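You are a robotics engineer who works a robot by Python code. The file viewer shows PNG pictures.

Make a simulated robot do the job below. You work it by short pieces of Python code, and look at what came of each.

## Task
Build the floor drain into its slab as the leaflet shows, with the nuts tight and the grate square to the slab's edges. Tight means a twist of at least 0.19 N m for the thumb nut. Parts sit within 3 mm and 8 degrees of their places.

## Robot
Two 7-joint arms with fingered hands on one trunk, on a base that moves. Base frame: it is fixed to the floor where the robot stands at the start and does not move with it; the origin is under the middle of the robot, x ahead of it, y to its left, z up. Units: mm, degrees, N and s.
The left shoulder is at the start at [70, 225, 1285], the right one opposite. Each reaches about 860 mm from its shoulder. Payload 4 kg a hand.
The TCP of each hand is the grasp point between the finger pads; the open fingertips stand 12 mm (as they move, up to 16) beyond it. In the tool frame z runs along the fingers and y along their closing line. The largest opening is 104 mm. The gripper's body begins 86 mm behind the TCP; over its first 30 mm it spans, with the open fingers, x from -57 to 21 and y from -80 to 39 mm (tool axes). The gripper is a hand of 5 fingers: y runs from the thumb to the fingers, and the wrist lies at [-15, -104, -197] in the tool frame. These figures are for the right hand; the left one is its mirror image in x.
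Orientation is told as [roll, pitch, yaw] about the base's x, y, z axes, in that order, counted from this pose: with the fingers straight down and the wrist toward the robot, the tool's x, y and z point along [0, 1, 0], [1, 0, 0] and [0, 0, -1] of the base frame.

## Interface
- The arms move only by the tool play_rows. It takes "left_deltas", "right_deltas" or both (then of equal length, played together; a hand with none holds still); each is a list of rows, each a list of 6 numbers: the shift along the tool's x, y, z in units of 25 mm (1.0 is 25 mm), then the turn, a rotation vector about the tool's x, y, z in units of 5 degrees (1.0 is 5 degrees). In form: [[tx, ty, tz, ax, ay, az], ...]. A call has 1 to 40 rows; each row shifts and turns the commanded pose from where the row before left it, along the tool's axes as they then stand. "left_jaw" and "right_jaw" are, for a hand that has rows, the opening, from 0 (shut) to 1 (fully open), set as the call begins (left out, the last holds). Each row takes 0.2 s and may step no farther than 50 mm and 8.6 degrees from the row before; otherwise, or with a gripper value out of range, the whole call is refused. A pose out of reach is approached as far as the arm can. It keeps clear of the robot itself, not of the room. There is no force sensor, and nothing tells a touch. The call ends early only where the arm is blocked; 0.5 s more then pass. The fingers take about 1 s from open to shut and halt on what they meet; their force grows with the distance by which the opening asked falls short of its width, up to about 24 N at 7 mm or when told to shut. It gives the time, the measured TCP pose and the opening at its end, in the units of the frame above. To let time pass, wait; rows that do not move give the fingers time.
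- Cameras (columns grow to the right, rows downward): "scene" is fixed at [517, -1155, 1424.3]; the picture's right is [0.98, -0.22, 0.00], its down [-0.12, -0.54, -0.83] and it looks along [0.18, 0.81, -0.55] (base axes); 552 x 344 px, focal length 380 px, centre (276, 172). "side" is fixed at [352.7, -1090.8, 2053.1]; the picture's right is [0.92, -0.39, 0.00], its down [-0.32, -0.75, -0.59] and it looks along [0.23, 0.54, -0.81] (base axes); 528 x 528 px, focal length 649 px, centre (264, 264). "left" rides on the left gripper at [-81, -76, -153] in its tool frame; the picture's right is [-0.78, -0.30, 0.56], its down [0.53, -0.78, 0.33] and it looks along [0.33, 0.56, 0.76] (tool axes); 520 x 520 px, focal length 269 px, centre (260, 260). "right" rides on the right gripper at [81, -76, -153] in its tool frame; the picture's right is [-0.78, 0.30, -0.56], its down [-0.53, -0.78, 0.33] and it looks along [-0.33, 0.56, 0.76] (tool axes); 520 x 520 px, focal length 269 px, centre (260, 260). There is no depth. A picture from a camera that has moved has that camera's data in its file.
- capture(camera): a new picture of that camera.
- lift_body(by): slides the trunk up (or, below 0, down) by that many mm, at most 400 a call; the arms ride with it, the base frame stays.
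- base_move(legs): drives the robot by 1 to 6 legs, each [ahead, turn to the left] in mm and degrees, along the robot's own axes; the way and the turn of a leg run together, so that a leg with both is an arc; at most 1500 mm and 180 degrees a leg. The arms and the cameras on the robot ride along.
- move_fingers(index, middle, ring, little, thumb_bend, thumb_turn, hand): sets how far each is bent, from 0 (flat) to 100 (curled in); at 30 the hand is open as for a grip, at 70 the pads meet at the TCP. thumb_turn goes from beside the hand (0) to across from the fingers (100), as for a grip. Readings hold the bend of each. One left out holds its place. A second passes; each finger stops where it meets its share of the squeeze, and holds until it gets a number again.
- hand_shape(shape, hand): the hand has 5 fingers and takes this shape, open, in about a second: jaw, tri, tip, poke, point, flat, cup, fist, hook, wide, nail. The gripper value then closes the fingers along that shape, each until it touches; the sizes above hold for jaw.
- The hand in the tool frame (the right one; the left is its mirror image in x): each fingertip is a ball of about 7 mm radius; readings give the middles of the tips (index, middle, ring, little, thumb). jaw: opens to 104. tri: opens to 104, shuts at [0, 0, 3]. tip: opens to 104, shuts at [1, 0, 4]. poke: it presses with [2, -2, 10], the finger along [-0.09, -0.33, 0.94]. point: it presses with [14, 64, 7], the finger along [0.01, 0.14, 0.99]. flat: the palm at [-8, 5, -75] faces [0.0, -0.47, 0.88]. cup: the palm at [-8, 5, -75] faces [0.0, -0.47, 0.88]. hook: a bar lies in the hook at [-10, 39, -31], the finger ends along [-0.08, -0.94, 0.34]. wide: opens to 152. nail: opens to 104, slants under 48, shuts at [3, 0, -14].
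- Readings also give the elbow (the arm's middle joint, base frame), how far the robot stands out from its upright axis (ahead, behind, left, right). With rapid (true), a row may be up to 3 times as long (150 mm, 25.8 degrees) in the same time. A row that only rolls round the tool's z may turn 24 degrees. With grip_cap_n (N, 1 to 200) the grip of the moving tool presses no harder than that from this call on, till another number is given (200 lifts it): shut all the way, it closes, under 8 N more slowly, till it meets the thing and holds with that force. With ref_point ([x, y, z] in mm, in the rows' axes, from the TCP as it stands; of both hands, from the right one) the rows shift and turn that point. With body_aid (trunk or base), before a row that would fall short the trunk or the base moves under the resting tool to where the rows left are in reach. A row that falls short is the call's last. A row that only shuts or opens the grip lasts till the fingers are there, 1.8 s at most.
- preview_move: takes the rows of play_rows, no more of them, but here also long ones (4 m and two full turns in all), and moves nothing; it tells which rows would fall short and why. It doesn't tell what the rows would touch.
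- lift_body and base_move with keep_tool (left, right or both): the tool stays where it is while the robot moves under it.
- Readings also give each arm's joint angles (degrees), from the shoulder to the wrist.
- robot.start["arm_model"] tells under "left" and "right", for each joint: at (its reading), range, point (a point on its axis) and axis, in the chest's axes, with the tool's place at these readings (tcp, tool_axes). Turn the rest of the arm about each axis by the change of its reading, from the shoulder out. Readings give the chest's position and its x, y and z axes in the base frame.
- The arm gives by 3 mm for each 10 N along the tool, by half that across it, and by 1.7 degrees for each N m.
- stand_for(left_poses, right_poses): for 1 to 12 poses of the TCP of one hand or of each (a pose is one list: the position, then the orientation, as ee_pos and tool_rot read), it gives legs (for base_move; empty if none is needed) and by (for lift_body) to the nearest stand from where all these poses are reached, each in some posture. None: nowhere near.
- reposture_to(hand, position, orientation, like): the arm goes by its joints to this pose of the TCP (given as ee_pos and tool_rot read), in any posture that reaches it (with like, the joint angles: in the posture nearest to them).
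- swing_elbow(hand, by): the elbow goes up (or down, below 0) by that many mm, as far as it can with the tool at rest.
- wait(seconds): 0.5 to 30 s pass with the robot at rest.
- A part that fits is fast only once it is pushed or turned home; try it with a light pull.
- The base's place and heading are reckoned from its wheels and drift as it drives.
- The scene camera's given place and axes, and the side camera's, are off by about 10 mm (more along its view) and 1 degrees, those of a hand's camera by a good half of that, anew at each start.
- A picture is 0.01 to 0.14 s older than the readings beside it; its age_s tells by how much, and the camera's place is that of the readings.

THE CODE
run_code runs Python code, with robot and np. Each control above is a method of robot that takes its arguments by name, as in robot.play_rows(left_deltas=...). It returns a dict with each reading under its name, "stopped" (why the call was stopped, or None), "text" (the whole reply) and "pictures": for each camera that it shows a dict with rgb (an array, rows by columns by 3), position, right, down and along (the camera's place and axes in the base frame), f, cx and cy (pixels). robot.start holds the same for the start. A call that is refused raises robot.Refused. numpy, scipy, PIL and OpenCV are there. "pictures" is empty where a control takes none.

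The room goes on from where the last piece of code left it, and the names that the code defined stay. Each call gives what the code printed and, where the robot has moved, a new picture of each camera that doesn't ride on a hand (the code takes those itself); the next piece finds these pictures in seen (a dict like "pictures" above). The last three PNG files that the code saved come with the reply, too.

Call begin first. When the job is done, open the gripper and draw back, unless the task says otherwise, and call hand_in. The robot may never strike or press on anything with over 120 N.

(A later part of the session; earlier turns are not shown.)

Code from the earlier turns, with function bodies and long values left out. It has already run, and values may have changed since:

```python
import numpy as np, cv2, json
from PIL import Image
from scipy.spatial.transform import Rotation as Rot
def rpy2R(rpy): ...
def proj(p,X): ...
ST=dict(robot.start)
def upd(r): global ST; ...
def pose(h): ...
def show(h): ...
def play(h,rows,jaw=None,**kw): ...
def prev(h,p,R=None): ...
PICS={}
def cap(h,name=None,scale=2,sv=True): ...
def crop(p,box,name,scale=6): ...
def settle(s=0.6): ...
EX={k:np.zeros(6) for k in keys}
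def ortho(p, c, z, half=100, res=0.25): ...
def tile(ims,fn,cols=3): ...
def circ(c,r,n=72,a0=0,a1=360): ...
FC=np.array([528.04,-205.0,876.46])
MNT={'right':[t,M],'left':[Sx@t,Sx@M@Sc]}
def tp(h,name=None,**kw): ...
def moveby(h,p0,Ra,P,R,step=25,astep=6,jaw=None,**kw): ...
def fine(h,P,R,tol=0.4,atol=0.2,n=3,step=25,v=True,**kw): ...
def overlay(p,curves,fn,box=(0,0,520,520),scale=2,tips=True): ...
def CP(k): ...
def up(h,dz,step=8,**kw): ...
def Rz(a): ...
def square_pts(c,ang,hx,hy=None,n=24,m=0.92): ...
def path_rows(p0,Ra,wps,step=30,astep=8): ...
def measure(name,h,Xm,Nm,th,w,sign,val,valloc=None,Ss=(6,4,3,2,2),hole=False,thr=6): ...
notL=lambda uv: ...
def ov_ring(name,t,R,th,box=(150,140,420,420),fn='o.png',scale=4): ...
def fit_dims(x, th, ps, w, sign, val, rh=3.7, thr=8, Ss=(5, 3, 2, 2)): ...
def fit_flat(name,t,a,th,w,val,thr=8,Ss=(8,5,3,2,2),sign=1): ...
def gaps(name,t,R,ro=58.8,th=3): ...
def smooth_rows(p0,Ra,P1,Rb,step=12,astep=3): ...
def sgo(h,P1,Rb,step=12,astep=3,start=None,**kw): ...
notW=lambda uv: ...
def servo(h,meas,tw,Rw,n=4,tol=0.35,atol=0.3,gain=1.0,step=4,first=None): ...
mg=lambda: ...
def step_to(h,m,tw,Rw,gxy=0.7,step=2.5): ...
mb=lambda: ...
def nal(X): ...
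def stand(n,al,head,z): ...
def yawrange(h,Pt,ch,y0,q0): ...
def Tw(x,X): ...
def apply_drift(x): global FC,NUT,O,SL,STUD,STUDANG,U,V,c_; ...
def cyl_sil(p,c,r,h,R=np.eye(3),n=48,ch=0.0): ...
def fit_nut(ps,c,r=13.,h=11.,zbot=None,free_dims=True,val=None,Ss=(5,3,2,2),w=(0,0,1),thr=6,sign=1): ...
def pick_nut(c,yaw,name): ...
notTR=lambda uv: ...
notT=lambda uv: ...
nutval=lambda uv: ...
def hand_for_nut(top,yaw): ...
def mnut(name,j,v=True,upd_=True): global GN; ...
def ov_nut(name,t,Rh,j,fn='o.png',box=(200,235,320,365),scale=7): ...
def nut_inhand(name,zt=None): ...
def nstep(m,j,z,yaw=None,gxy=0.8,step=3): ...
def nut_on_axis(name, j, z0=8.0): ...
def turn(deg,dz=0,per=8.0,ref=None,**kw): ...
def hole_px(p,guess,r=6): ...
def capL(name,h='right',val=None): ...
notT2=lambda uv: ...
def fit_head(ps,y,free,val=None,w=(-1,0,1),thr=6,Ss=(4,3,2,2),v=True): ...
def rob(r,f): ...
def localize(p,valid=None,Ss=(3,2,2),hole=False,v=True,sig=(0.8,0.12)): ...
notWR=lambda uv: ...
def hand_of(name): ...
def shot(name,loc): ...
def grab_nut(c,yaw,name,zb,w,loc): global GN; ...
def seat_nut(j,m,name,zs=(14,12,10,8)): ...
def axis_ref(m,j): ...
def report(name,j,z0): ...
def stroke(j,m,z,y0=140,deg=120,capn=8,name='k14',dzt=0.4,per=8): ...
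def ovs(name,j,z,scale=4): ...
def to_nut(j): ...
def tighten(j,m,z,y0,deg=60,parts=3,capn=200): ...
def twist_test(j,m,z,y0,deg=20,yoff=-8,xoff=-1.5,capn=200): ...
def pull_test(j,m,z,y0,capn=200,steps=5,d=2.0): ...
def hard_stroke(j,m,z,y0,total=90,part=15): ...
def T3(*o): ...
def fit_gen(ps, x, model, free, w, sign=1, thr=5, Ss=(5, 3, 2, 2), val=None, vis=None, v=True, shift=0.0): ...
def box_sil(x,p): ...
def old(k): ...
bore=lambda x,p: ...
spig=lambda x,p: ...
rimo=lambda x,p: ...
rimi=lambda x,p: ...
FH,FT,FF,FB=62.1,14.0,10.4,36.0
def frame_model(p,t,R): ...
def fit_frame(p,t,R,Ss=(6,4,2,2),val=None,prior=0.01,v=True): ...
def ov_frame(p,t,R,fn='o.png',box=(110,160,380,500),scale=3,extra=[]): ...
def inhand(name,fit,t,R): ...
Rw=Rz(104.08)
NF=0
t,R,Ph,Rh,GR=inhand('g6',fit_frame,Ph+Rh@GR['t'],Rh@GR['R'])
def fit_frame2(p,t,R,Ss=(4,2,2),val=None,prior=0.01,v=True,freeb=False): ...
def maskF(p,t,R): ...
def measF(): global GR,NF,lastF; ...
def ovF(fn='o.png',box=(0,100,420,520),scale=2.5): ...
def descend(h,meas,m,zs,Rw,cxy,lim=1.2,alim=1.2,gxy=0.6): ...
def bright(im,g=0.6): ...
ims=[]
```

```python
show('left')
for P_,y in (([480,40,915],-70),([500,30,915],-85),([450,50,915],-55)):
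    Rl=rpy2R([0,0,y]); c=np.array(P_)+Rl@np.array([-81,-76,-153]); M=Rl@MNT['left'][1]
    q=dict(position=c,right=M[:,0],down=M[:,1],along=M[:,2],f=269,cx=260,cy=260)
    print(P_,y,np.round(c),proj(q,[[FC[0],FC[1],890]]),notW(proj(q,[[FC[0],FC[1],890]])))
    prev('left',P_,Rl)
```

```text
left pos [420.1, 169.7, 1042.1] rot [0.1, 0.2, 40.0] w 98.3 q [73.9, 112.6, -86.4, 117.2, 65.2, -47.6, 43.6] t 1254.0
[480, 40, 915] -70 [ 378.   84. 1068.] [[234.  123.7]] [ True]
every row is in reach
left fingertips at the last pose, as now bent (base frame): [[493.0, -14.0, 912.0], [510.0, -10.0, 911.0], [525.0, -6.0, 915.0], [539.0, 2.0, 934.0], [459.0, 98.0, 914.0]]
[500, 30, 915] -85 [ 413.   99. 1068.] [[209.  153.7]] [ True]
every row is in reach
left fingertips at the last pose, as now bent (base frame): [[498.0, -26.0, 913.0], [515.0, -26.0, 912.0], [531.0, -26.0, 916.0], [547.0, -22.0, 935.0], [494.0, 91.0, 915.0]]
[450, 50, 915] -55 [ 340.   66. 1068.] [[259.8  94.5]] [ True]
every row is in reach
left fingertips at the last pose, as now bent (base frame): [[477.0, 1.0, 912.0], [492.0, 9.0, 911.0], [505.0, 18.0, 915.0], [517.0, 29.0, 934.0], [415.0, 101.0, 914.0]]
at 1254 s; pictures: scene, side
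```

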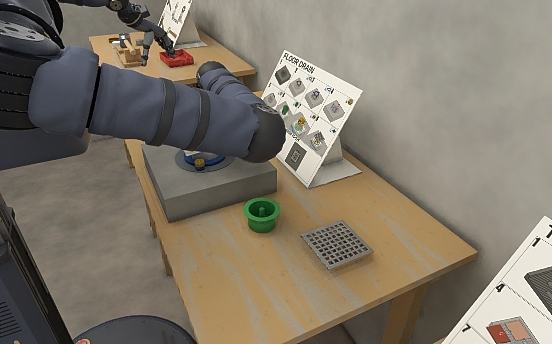

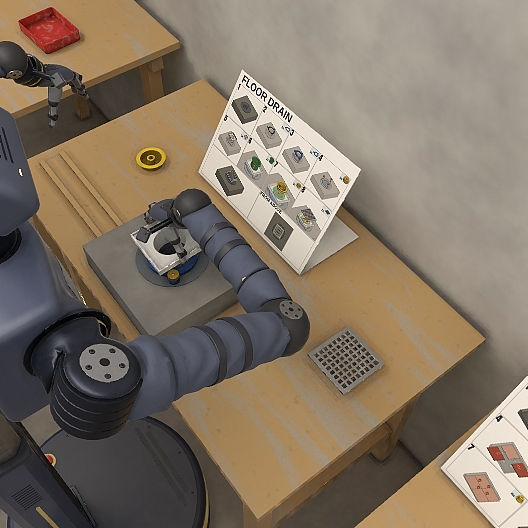

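```python
r=sgo('left',[470,90,1000],rpy2R([0,0,-40]),step=30,astep=6); print(r['stopped'])
r=sgo('left',[505,20,912],rpy2R([0,0,-85]),step=20,astep=5); print(r['stopped']); settle(0.6); show('left'); show('right')
cap('left','l1',sv=False); p=CP('l1')
m=measF(); name,t,R=lastF
u,v=proj(p,[FC[0],FC[1],905]).astype(int)
box=(u-85,v-85,u+85,v+85)
a=bright(overlay(p,[],None,box=box,scale=5,tips=False),0.75)
b=overlay(p,[(t+circ([0,0,-62.2],39.8)[0]@R.T,(0,255,0)),(circ([FC[0],FC[1],884],41.3)[0],(255,0,0)),(circ(FC,83.94,120)[0],(255,255,0)),(t+square_pts([0,0,0],0,FH,n=24)[0]@R.T,(255,0,255))],None,box=box,scale=5,tips=False)
tile([a,b],'o.png',2)
```

```text
None
None
left pos [506.8, 19.4, 914.4] rot [0.2, -0.2, -85.3] w 98.3 q [70.5, 74.7, -96.0, 85.6, 127.1, -68.1, -103.6] t 1262.2
right pos [525.1, -204.2, 934.8] rot [-0.2, 0.2, 103.9] w 118.9 q [65.6, 5.3, -89.9, 93.2, 67.5, -52.6, -3.3] t 1262.2
 loc [0.11, -0.61, 0.83, -0.01, -0.04, 0.02] 0.07 [35, 36, 0]
F10 top-FC [ -2.2  -0.5 941.6] bot [  1.6  -0.3 879.6] tilt [ 0.2 -3.5 -0.9] in tool [-3.2 -1.5 -7.6] [-3.4  0.3 -0.8] hand z 934.0
at 1262 s; pictures: scene, side, o.png
```

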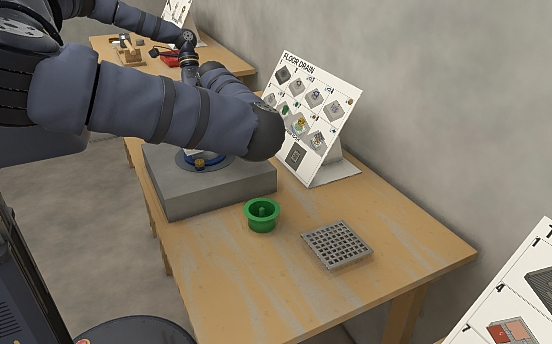

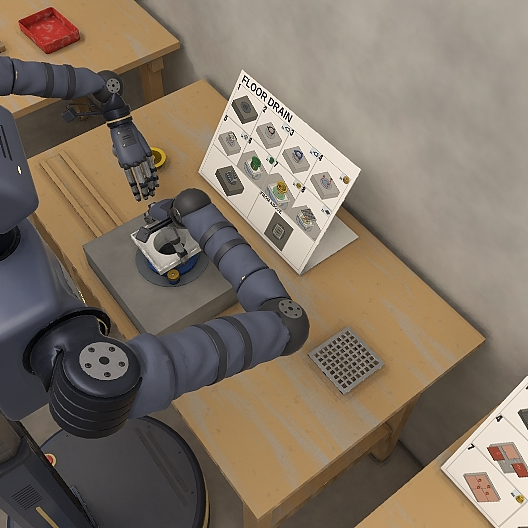

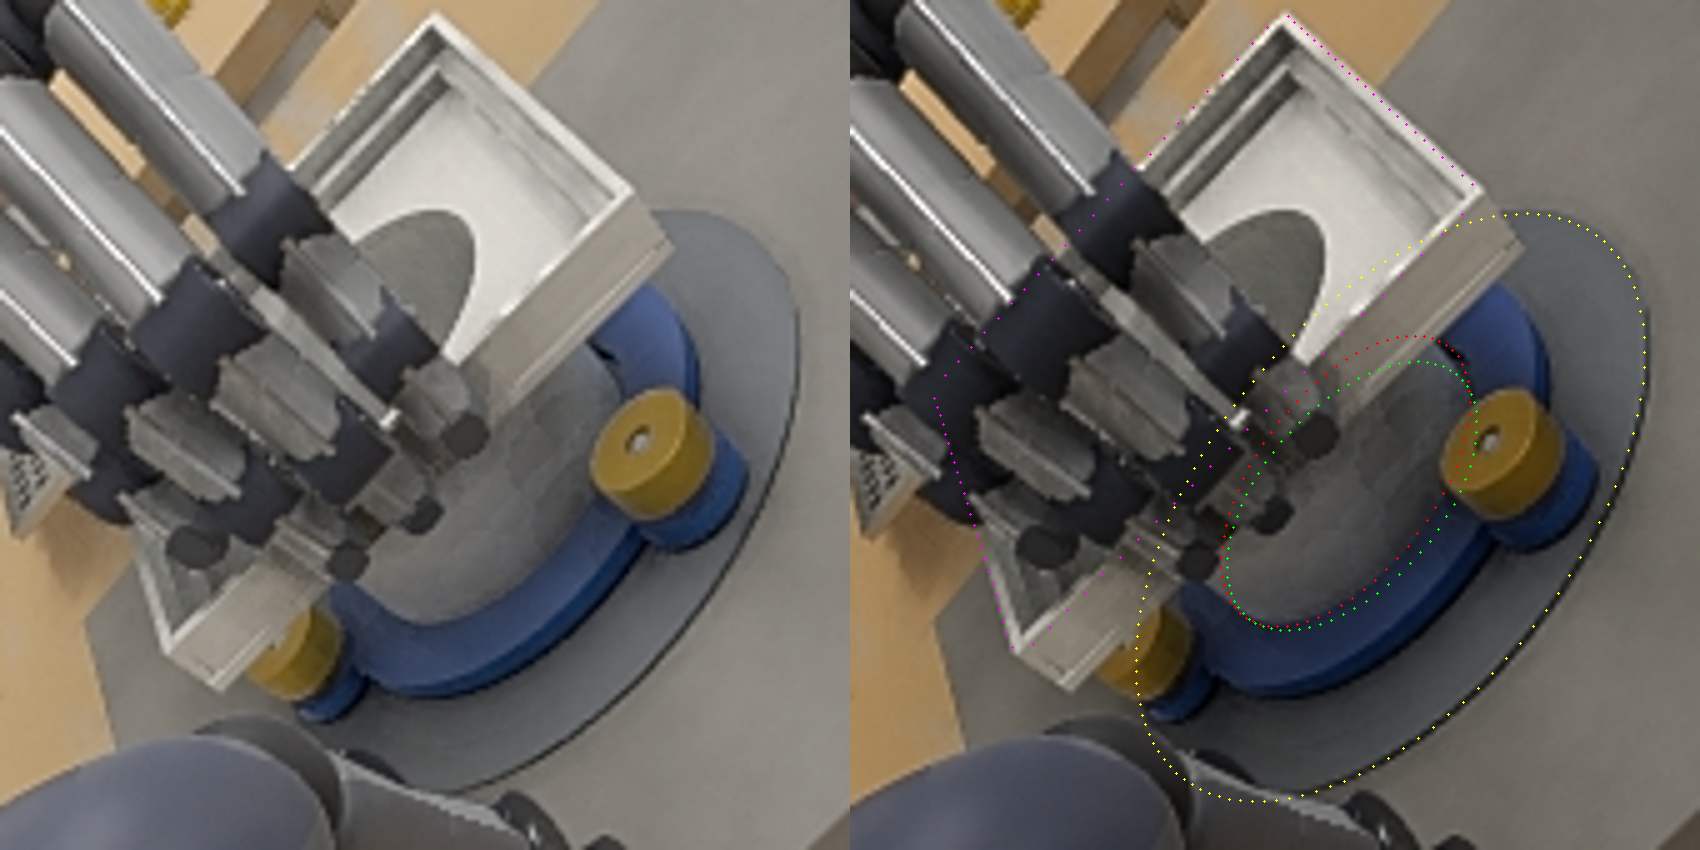

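```python
def aim_bot(m,b,tilt,step=1.5):
    t,R,Ph,Rh=m; Rn=Rot.from_rotvec(np.radians(tilt)).as_matrix()@Rw
    tn=np.array([FC[0]+b[0],FC[1]+b[1],b[2]])+Rn@[0,0,62.2]
    D=Rn@R.T; moveby('right',Ph,Rh,tn+D@(Ph-t),D@Rh,step=step,astep=0.8); settle(0.6)
def sideF(name,scale=4):
    cap('left',name,sv=False); p=CP(name); u,v=proj(p,[FC[0],FC[1],900]).astype(int)
    return bright(overlay(p,[],None,box=(u-80,v-80,u+80,v+80),scale=scale,tips=False),0.75)
aim_bot(m,[-0.5,-0.1,882.0],[0,-2.0,0]); m=measF(); a=sideF('l2'); show('right')
aim_bot(m,[-0.4,0,879.5],[0,-1.2,0]); m=measF(); b=sideF('l3'); show('right')
tile([a,b],'o.png',2)
```

```text
loc [-0.33, 0.34, 0.74, -0.09, -0.05, -0.11] 0.06 [37, 36, 0]
F11 top-FC [ -1.1  -0.5 942.5] bot [  1.4  -0.  880.4] tilt [ 0.5 -2.3  0. ] in tool [-3.8 -1.8 -7.1] [-3.8  0.3 -0.8] hand z 935.5
right pos [524.2, -204.4, 936.2] rot [1.4, -0.1, 104.8] w 118.8 q [65.4, 5.5, -89.2, 92.3, 70.6, -52.4, -6.1] t 1263.8
 loc [-1.03, -0.62, 0.98, -0.0, -0.11, -0.04] 0.07 [39, 36, 0]
F12 top-FC [ -2.4   0.1 941.8] bot [  1.1   1.  879.7] tilt [ 0.8 -3.3 -0.2] in tool [-3.7 -1.8 -7.2] [-5.9  0.2 -1. ] hand z 934.8
right pos [522.8, -203.5, 935.5] rot [2.5, -0.4, 105.0] w 119.0 q [65.2, 5.2, -88.9, 91.4, 71.9, -52.6, -6.9] t 1265.7
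at 1266 s; pictures: scene, side, o.png
```

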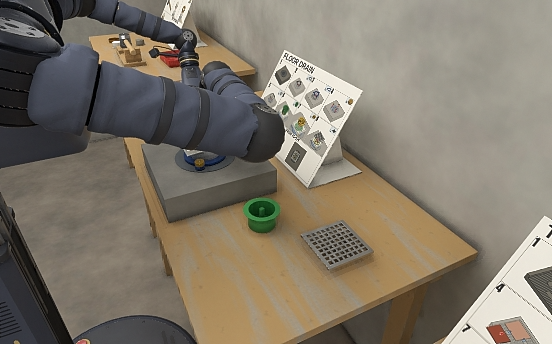

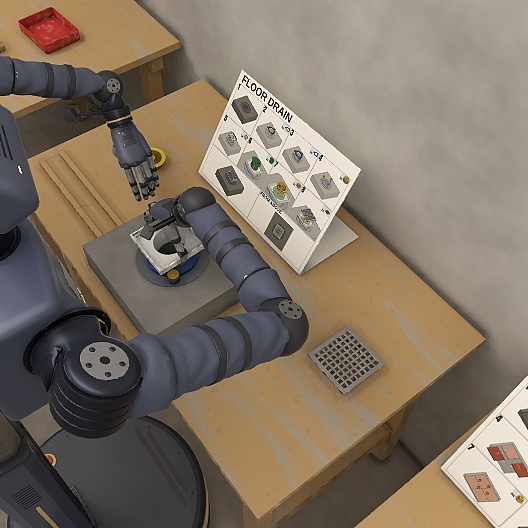

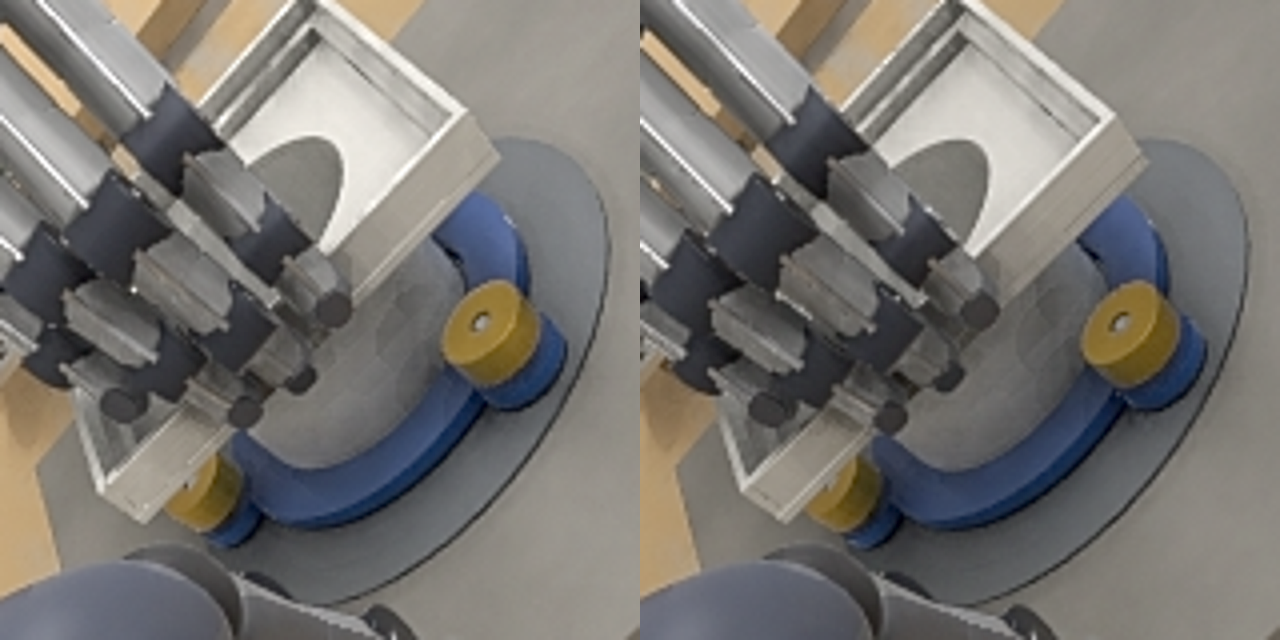

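```python
up('right',4.5,step=1.5); settle(0.7); m=measF(); a=sideF('l4'); show('right'); print(ST['right_fingertips'])
settle(1.0); m=measF()
tile([a,bright(cv2.resize(ovF(None,box=(110,170,400,460),scale=2.2),(640,640)),0.8)],'o.png',2)
```

```text
loc [-0.34, -0.74, 0.35, 0.01, -0.03, 0.03] 0.06 [39, 36, 0]
F13 top-FC [ -3.    0.7 945. ] bot [ -0.9   1.2 882.8] tilt [ 0.5 -2.  -0.2] in tool [-3.6 -1.6 -7.1] [-4.7  0.2 -1. ] hand z 938.1
right pos [523.3, -203.0, 939.0] rot [2.6, -0.2, 104.9] w 119.7 q [65.5, 5.1, -88.7, 91.7, 72.1, -53.0, -6.5] t 1267.4
[[6.2, 66.2, -1.7], [-11.4, 64.5, 0.0], [-28.0, 63.7, -3.1], [-43.6, 58.7, -20.0], [0.1, -66.5, -2.9]]
 loc [-0.28, -0.92, 0.26, -0.02, -0.04, -0.0] 0.07 [40, 36, 0]
F14 top-FC [ -3.    0.7 945. ] bot [ -0.9   1.2 882.8] tilt [ 0.5 -1.9 -0.1] in tool [-3.6 -1.7 -7.1] [-4.6  0.2 -0.9] hand z 938.1
at 1268 s; pictures: scene, side, o.png
```

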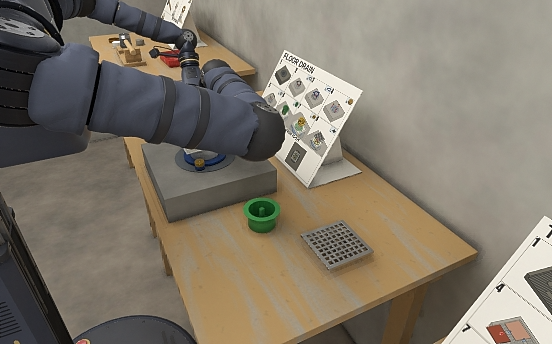

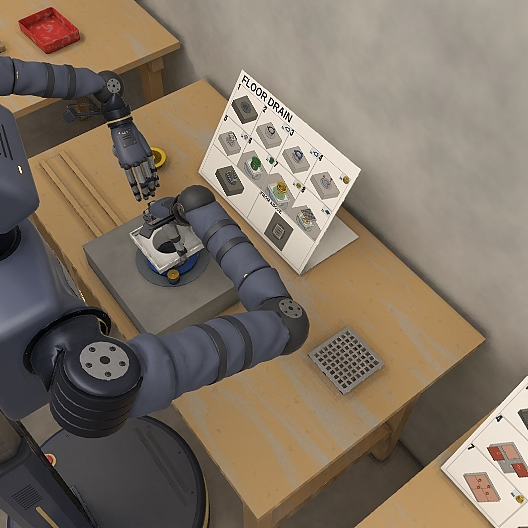

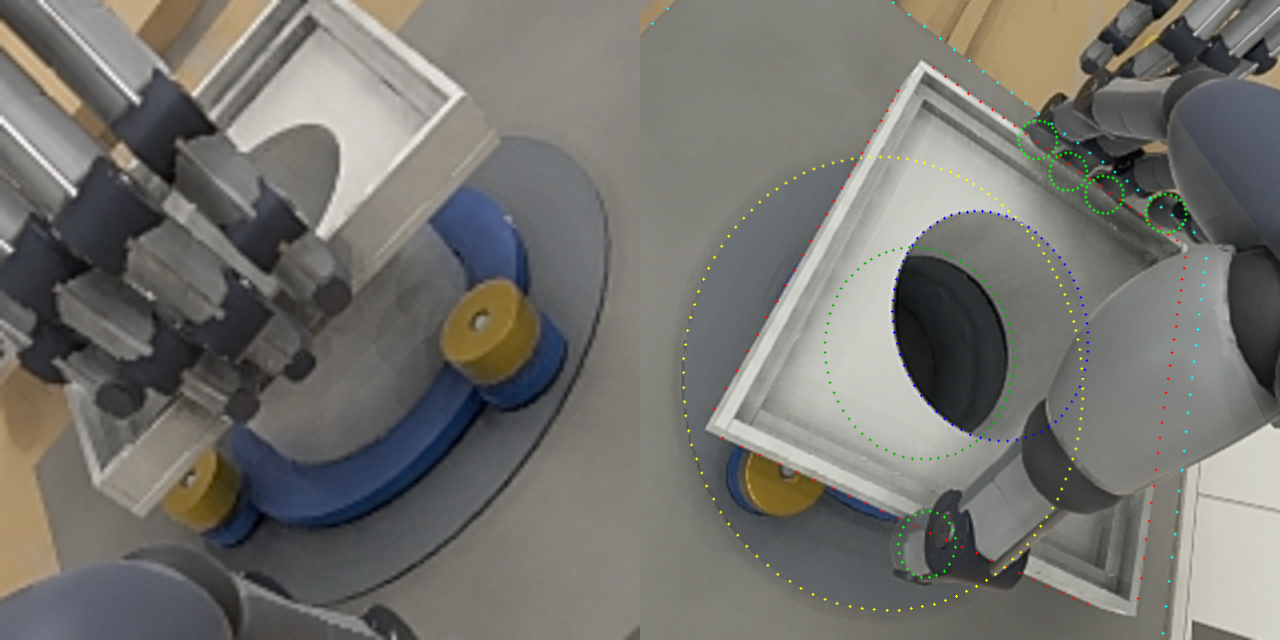

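```python
def botof(m): 
    t,R=m[:2]; return t+R@[0,0,-62.2]-[FC[0],FC[1],0], np.degrees(Rot.from_matrix(R@Rw.T).as_rotvec())
for i in range(4):
    b,tl=botof(m)
    if abs(b[0]+0.6)<0.35 and abs(b[1])<0.35: break
    aim_bot(m,[b[0]+0.8*(-0.6-b[0]),b[1]*0.2,883.0],[0.5*tl[0],-1.6,0]); m=measF()
b,tl=botof(m)
if abs(b[0]+0.6)<0.6 and abs(b[1])<0.6:
    G0=dict(GR)
    for i in range(4):
        up('right',-1.6,step=1.0); settle(0.6); m=measF()
        a=np.degrees(np.linalg.norm(Rot.from_matrix(GR['R']@G0['R'].T).as_rotvec()))
        if a>1.0: print('turned',a); break
a=sideF('l5'); tile([a,bright(cv2.resize(ovF(None,box=(110,170,400,460),scale=2.2),(640,640)),0.8)],'o.png',2)
```

```text
loc [0.11, -0.12, 0.97, -0.12, -0.02, -0.01] 0.06 [39, 36, 0]
F15 top-FC [ -2.1  -0.3 945.6] bot [ -0.1  -0.4 883.4] tilt [-0.1 -1.9 -0.1] in tool [-3.6 -1.7 -7.1] [-4.6  0.2 -0.9] hand z 938.7
 loc [-0.08, -0.87, 0.04, -0.06, -0.04, -0.02] 0.06 [40, 36, 0]
F16 top-FC [ -2.   -0.  944.7] bot [ -0.6   0.1 882.5] tilt [ 0.1 -1.3 -0.1] in tool [-3.6 -1.7 -7.1] [-4.6  0.2 -0.9] hand z 937.9
 loc [0.73, -0.58, 0.75, -0.01, 0.06, -0.03] 0.08 [40, 36, 0]
F17 top-FC [ -1.9   0.4 944. ] bot [ -1.    0.4 881.8] tilt [ 0.  -0.9 -0.2] in tool [-3.6 -1.5 -7.1] [-4.2  0.1 -1. ] hand z 937.1
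 loc [-0.27, -0.99, 1.32, -0.02, -0.09, 0.02] 0.09 [40, 36, 0]
F18 top-FC [ -1.9   0.1 942. ] bot [ -1.   -0.  879.8] tilt [-0.1 -0.9 -0.1] in tool [-3.6 -1.6 -7.1] [-4.1  0.2 -0.9] hand z 935.1
 loc [-0.06, -0.7, 0.14, 0.04, -0.01, -0.05] 0.09 [41, 36, 0]
F19 top-FC [ -2.2   0.4 938.8] bot [  0.3   0.4 876.6] tilt [ 0.1 -2.3 -0.3] in tool [-3.5 -1.5 -4.6] [-5.6  0.4 -1.1] hand z 934.4
 loc [0.37, 0.5, 0.56, -0.14, 0.04, -0.05] 0.07 [41, 36, 0]
F20 top-FC [ -2.4   0.  937.1] bot [  0.7   0.3 875. ] tilt [ 0.3 -2.9 -0.3] in tool [-3.4 -1.4 -4.7] [-6.2  0.3 -1.1] hand z 932.6
turned 1.6306284021823072
at 1276 s; pictures: scene, side, o.png
```

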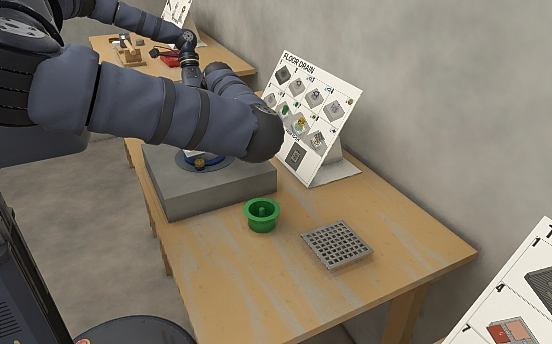

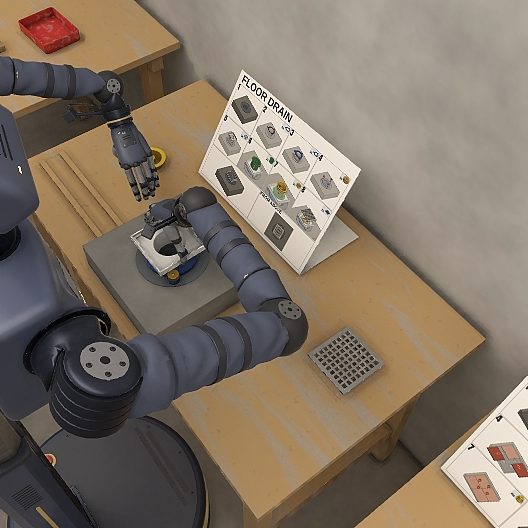

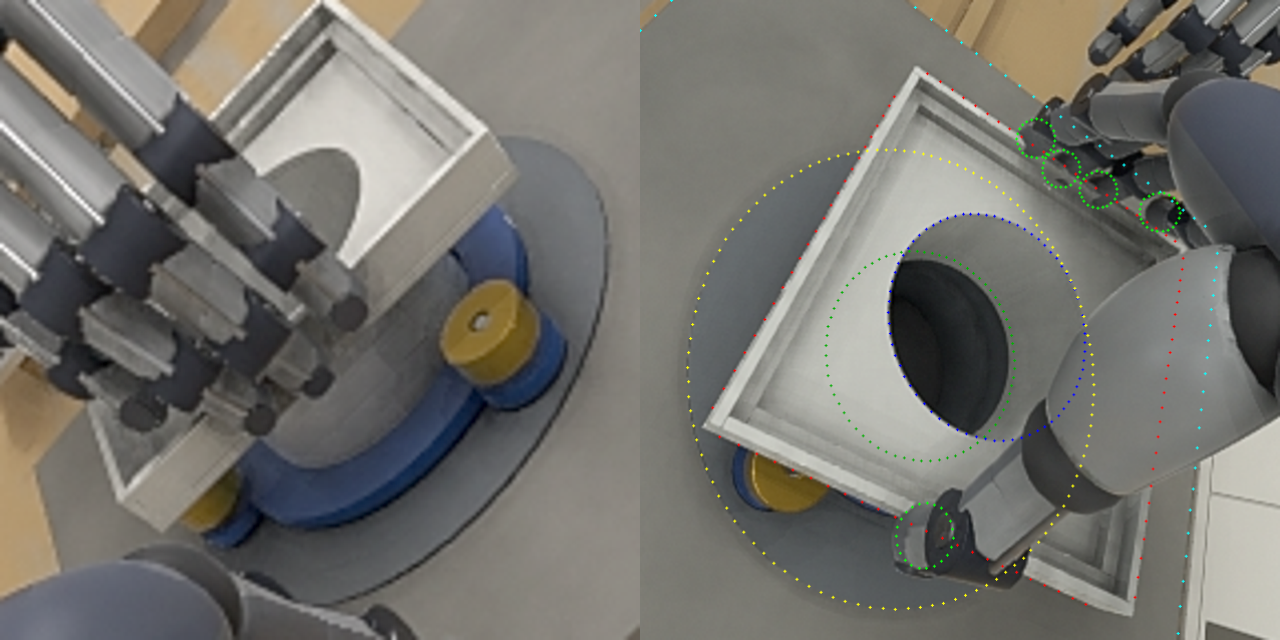

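```python
def aim_top(m,z,off=(0,0),g=0.8,gr=0.5,step=1.5):
    t,R,Ph,Rh=m; e=np.array([FC[0]+off[0],FC[1]+off[1],z])-t; e[:2]*=g
    D=Rot.from_rotvec(Rot.from_matrix(Rw@R.T).as_rotvec()*gr).as_matrix()
    moveby('right',Ph,Rh,t+e+D@(Ph-t),D@Rh,step=step,astep=0.8); settle(0.6)
aim_top(m,937,gr=0.8); m=measF()
for z in (934.5,931.5,928):
    aim_top(m,z); m=measF()
    if abs(m[0][2]-z)>2.0 or np.linalg.norm(botof(m)[1][:2])>2.5: break
show('right'); print(ST['right_fingertips'])
a=sideF('l6'); tile([a,bright(cv2.resize(ovF(None,box=(110,170,400,460),scale=2.2),(640,640)),0.8)],'o.png',2)
```

```text
loc [0.0, 0.07, 0.78, -0.02, -0.07, -0.13] 0.07 [44, 45, 0]
F21 top-FC [ -0.4   0.6 936.5] bot [ -0.4   0.5 874.3] tilt [-0.1  0.  -0. ] in tool [-3.7 -1.1 -4. ] [-5.6  0.5 -1.4] hand z 932.9
 loc [-0.29, -0.64, -0.86, -0.05, -0.15, -0.04] 0.08 [43, 42, 0]
F22 top-FC [ -0.8   0.4 933.3] bot [ -0.9   0.5 871.1] tilt [ 0.1  0.1 -0.3] in tool [-3.6 -0.3 -3. ] [-5.5  0.2 -1.7] hand z 930.6
 loc [0.45, -0.61, 0.31, -0.05, -0.13, -0.14] 0.11 [45, 40, 0]
F23 top-FC [ -0.1   0.5 918.3] bot [ -0.9  -0.4 856.1] tilt [ -1.    0.5 -34.3] in tool [-4.4 -0.4 10.9] [ -4.9  -0.4 -35.8] hand z 929.6
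right pos [527.2, -204.7, 929.8] rot [5.6, -0.6, 105.5] w 108.6 q [64.1, 5.1, -87.7, 88.4, 76.8, -52.9, -11.6] t 1280.6
[[6.2, 60.7, 1.4], [-11.3, 57.7, 3.1], [-27.0, 62.9, -1.2], [-42.9, 53.5, -18.5], [-0.4, -60.5, 1.4]]
at 1281 s; pictures: scene, side, o.png
```

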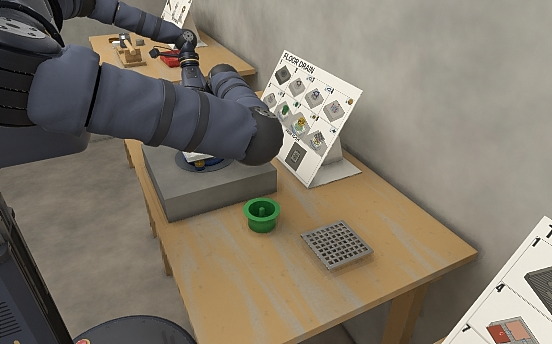

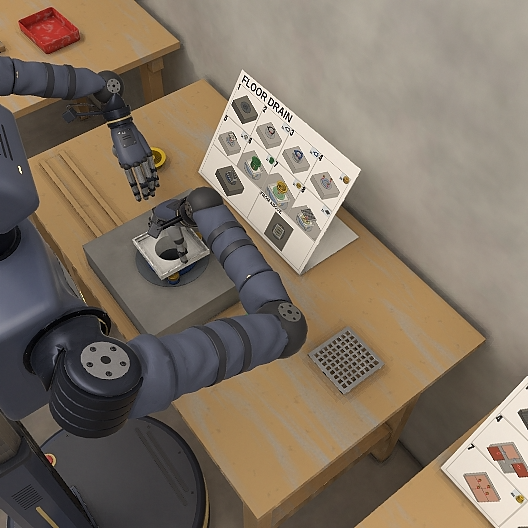

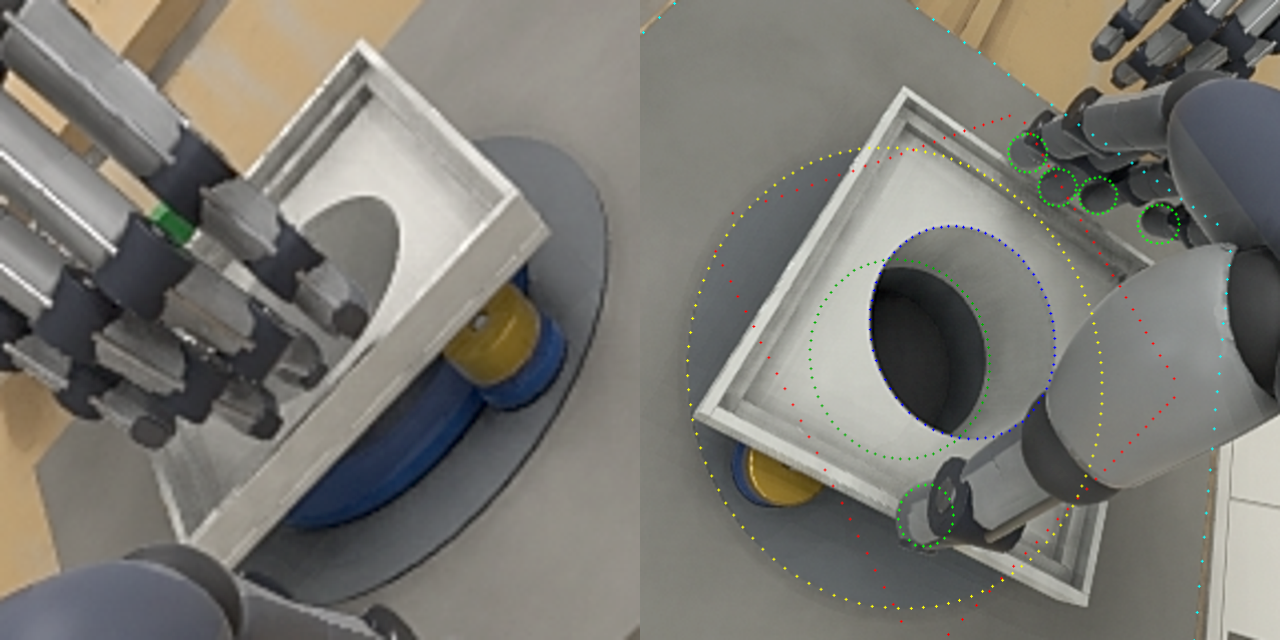

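```python
p0,Ra=pose('right'); moveby('right',p0,Ra,p0+[0,0,25],rpy2R([0,0,104]),step=6,astep=1.5,jaw=0.95); settle(0.8); show('right')
def measFw(t,R,val=None):
    global NF,lastF
    NF+=1; name='F%d'%NF; cap('right',name,sv=False); EX.pop(name,None); p=CP(name)
    EX[name]=localize(PICS[name],valid=maskF(p,t,R),v=True); p=CP(name)
    t,R=fit_frame2(p,t,R,v=True,Ss=(5,3,2,2)); lastF=(name,t,R)
    print(name,'top-FC',np.round(t-[FC[0],FC[1],0],2),'tilt',np.round(np.degrees(Rot.from_matrix(R@Rw.T).as_rotvec()),2)); return t,R
t,R=measFw(np.array([FC[0],FC[1],918.3]),Rw@Rz(-1))
a=sideF('l7'); tile([a,bright(cv2.resize(ovF(None,box=(110,170,400,460),scale=2.2),(640,640)),0.8)],'o.png',2)
```

```text
right pos [526.8, -204.4, 954.0] rot [-0.1, 0.3, 104.0] w 144.9 q [68.3, 5.5, -89.3, 94.8, 69.4, -53.8, -2.1] t 1285.2
 loc [-0.0, -0.72, -0.53, 0.02, -0.03, -0.13] 0.05 [31, 44, 0]
frame res 0.07 [25, 72] 3 rb 36.25
F24 top-FC [ -0.2   0.5 917.8] tilt [-0.1  0.2 -1.3]
at 1285 s; pictures: scene, side, o.png
```

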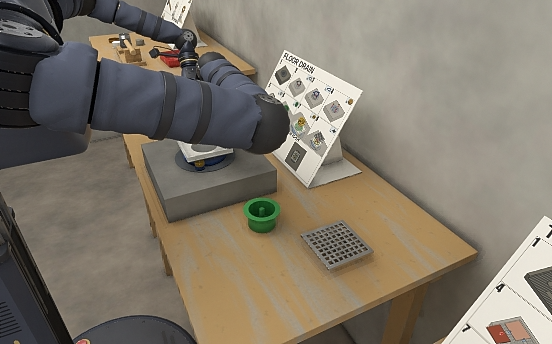

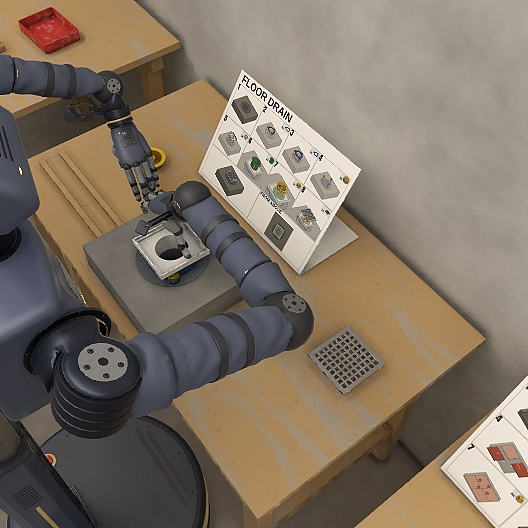

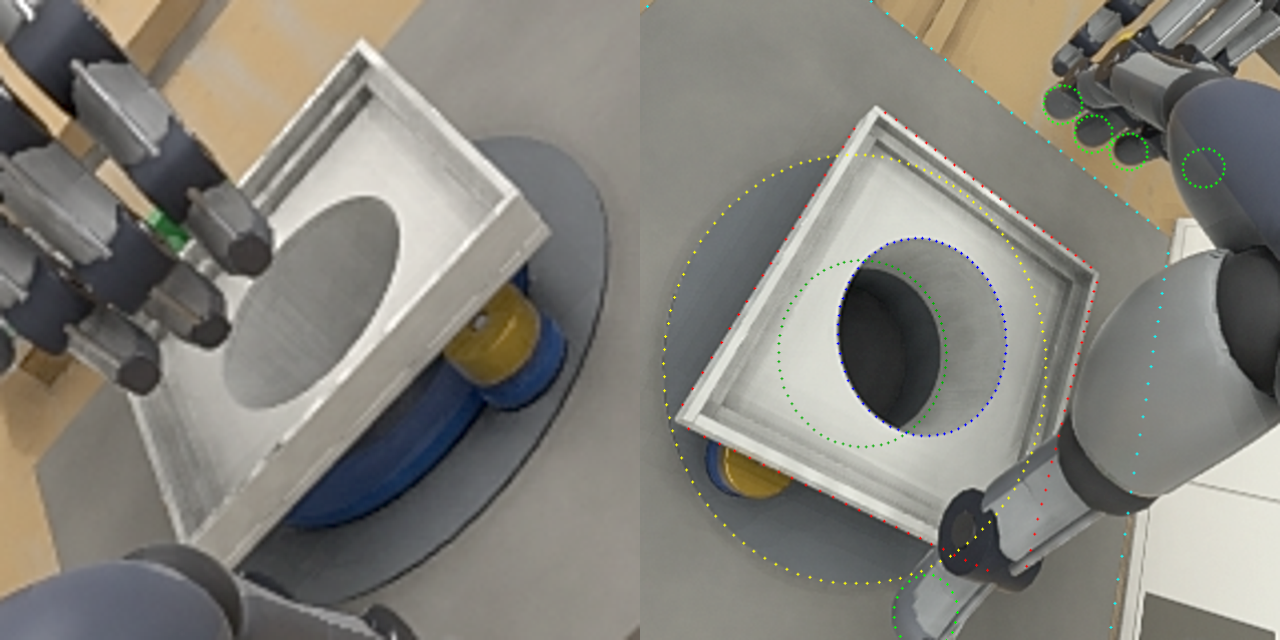

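```python
ims=[]
def enh(p,box,scale,lo,hi):
    im=Image.fromarray(p['rgb']).crop(box); im=np.array(im.resize((int(im.width*scale),int(im.height*scale)),Image.BICUBIC)).astype(float)
    return np.clip((im-lo)/(hi-lo)*255,0,255).astype(np.uint8)
def draw(im,p,box,scale,X,col):
    for u,v in (proj(p,X)-box[:2])*scale-0.5: cv2.circle(im,(int(round(u)),int(round(v))),1,col,-1)
for k in ['F6','F8','F24']:
    p=CP(k); box=(200,265,290,375); im=enh(p,box,7,10,75)
    draw(im,p,box,7,circ([FC[0],FC[1],855.6],40.34,60)[0],(255,0,0)); draw(im,p,box,7,circ([FC[0],FC[1],855.6],36.2,60)[0],(0,255,0))
    ims.append(im)
tile(ims,'o.png',3)
```

```text
at 1285 s; pictures: o.png
```

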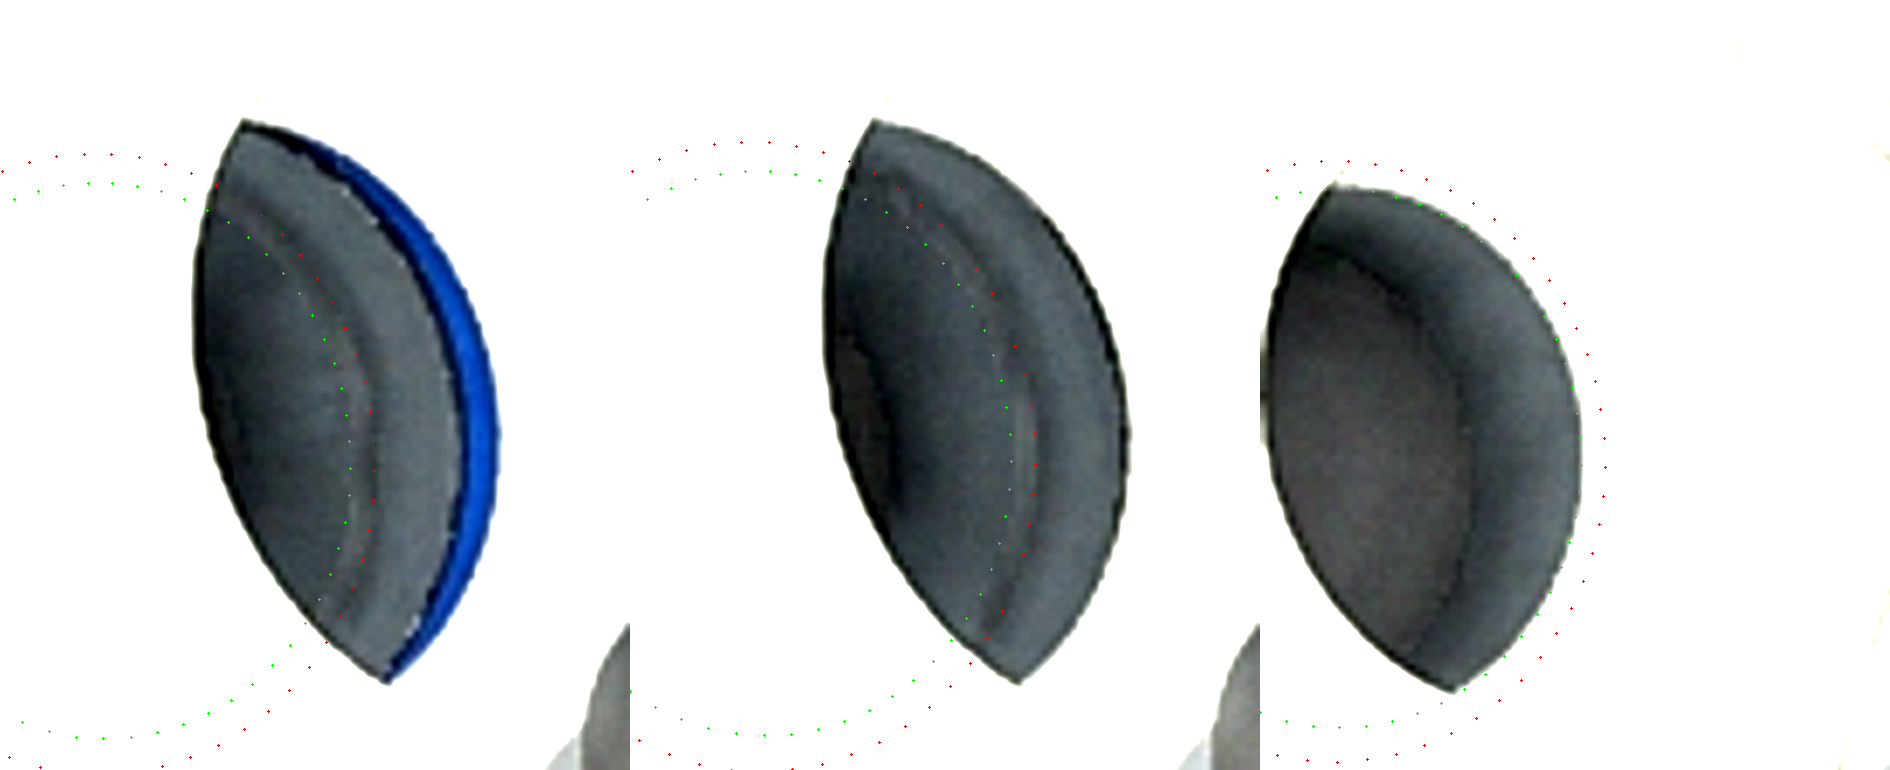

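```python
Rq=rpy2R([0,0,104.3]); Pq=np.array([FC[0]-0.2,FC[1]+0.4,909.5])-Rq@np.array([-4,-1.3,0])
fine('right',Pq,Rq,n=2,step=10)
play('right',[[0]*6],0.0,grip_cap_n=3); settle(0.8); show('right')
t,R=measFw(t,R)
e=np.degrees(Rot.from_matrix(R@Rw.T).as_rotvec())[2]
if abs(e)>0.4:
    p0,Ra=pose('right'); D=Rz(-e); moveby('right',p0,Ra,t+D@(p0-t),D@Ra,step=2,astep=0.7); settle(0.6); t,R=measFw(t,R)
up('right',-2,step=1); settle(0.6); t,R=measFw(t,R)
play('right',[[0]*6]*3,0.95); up('right',45,step=10); settle(0.7); t,R=measFw(t,R); ovF(); show('right')
```

```text
err [0.06, 0.93, -1.4] [0.13, -0.24, -0.24]
err [0.14, -0.41, -0.76] [-0.28, -0.16, 0.31]
right pos [523.7, -203.1, 911.5] rot [0.2, -0.6, 104.1] w 120.9 q [63.7, 5.3, -91.4, 91.1, 66.9, -49.5, -5.0] t 1290.6
 loc [0.49, -0.69, 0.78, -0.02, -0.03, -0.07] 0.07 [38, 35, 0]
frame res 0.07 [13, 44] 0 rb 36.25
F25 top-FC [ -0.2   0.2 918.1] tilt [-0.6  0.1 -1.4]
 loc [0.74, -0.64, -0.37, -0.07, 0.05, 0.05] 0.07 [38, 35, 0]
frame res 0.07 [13, 46] 1 rb 36.25
F26 top-FC [  0.4  -0.3 918. ] tilt [-0.5  0.1 -0.5]
 loc [-0.35, -0.82, -0.69, -0.08, -0.07, -0.02] 0.06 [37, 35, 0]
frame res 0.04 [13, 46] 0 rb 36.25
F27 top-FC [  0.4  -0.4 918. ] tilt [-0.5  0.1 -0.6]
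 loc [0.62, 0.11, 0.67, -0.11, 0.08, -0.06] 0.06 [34, 39, 0]
frame res 0.05 [24, 72] 0 rb 36.25
F28 top-FC [  0.6  -0.3 918. ] tilt [-0.2  0.6  0.2]
right pos [524.6, -202.3, 952.0] rot [-0.2, -0.3, 105.5] w 144.3 q [67.4, 5.5, -88.6, 94.0, 70.4, -53.6, -5.0] t 1297.1
at 1297 s; pictures: scene, side, o.png
```

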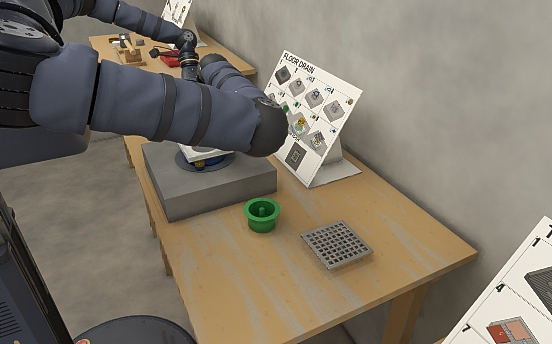

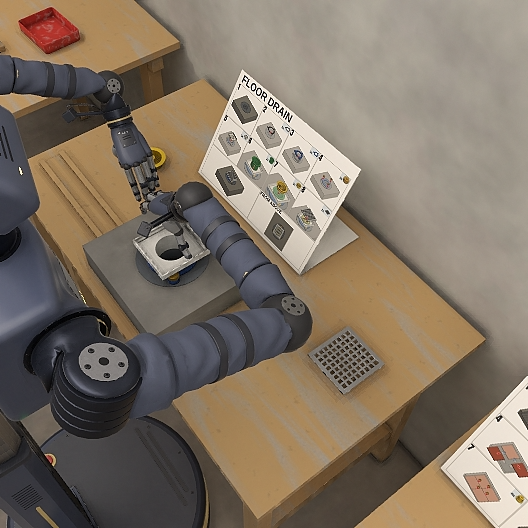

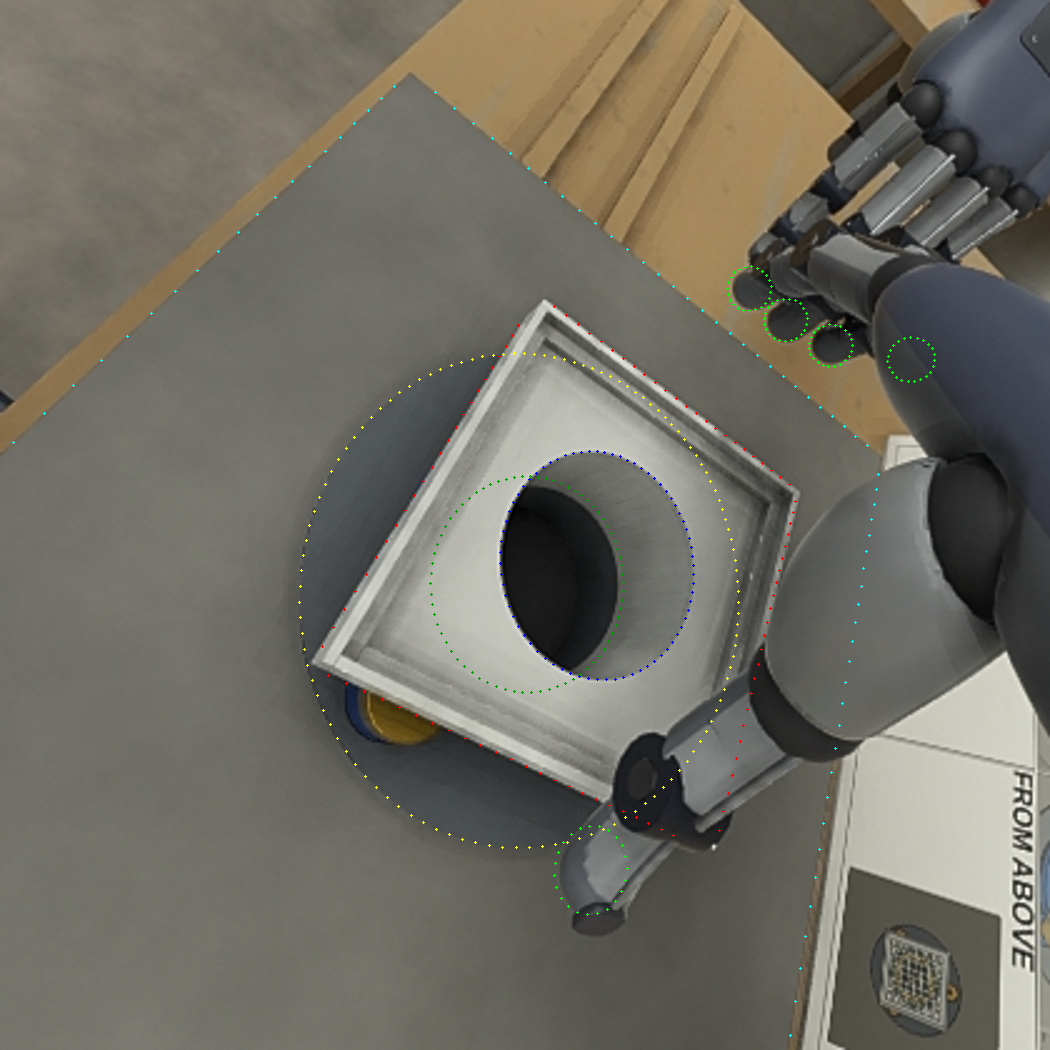

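```python
FRT,FRR=t.copy(),R.copy()
p0,Ra=pose('right'); r=sgo('right',[540,-190,985],rpy2R([0,0,104]),step=15); 
r=sgo('right',[560,-200,985],rpy2R([0,0,35]),step=15,astep=5); print(r['stopped'])
upd(robot.hand_shape(shape='tri',hand='right')); play('right',[[0]*6]*2,21/104,grip_cap_n=200); settle(0.8); show('right'); print(ST['right_fingertips'])
cap('left','l8',sv=False); p=CP('l8'); P_,R_=tp('right')
u,v=proj(p,P_).astype(int); box=(u-90,v-110,u+70,v+50)
cur=[]
for z in (-4.5,-10.5):
    cur.append((P_+circ([0,0,z],32.3,60)[0]@R_.T,(0,255,0) if z>-5 else (255,0,0)))
cur.append((P_+np.array([[0,y,z] for y in (-32.3,32.3) for z in np.arange(-10,30,2)])@R_.T,(255,255,0)))
cur.append((P_+np.array(ST['right_fingertips'])@R_.T,(255,0,255)))
im=bright(overlay(p,cur,None,box=box,scale=6,tips=False),0.7); Image.fromarray(im).save('o.png')
```

```text
None
right pos [559.5, -196.9, 986.5] rot [0.2, 0.2, 34.7] w 20.8 q [65.5, -3.7, -86.3, 100.0, 30.6, -91.0, 76.6] t 1306.3
[[8.9, 17.6, 3.5], [-9.2, 16.1, 3.6], [-24.8, -6.5, -55.3], [-36.3, -7.7, -61.9], [-0.1, -17.7, 3.1]]
at 1306 s; pictures: scene, side, o.png
```

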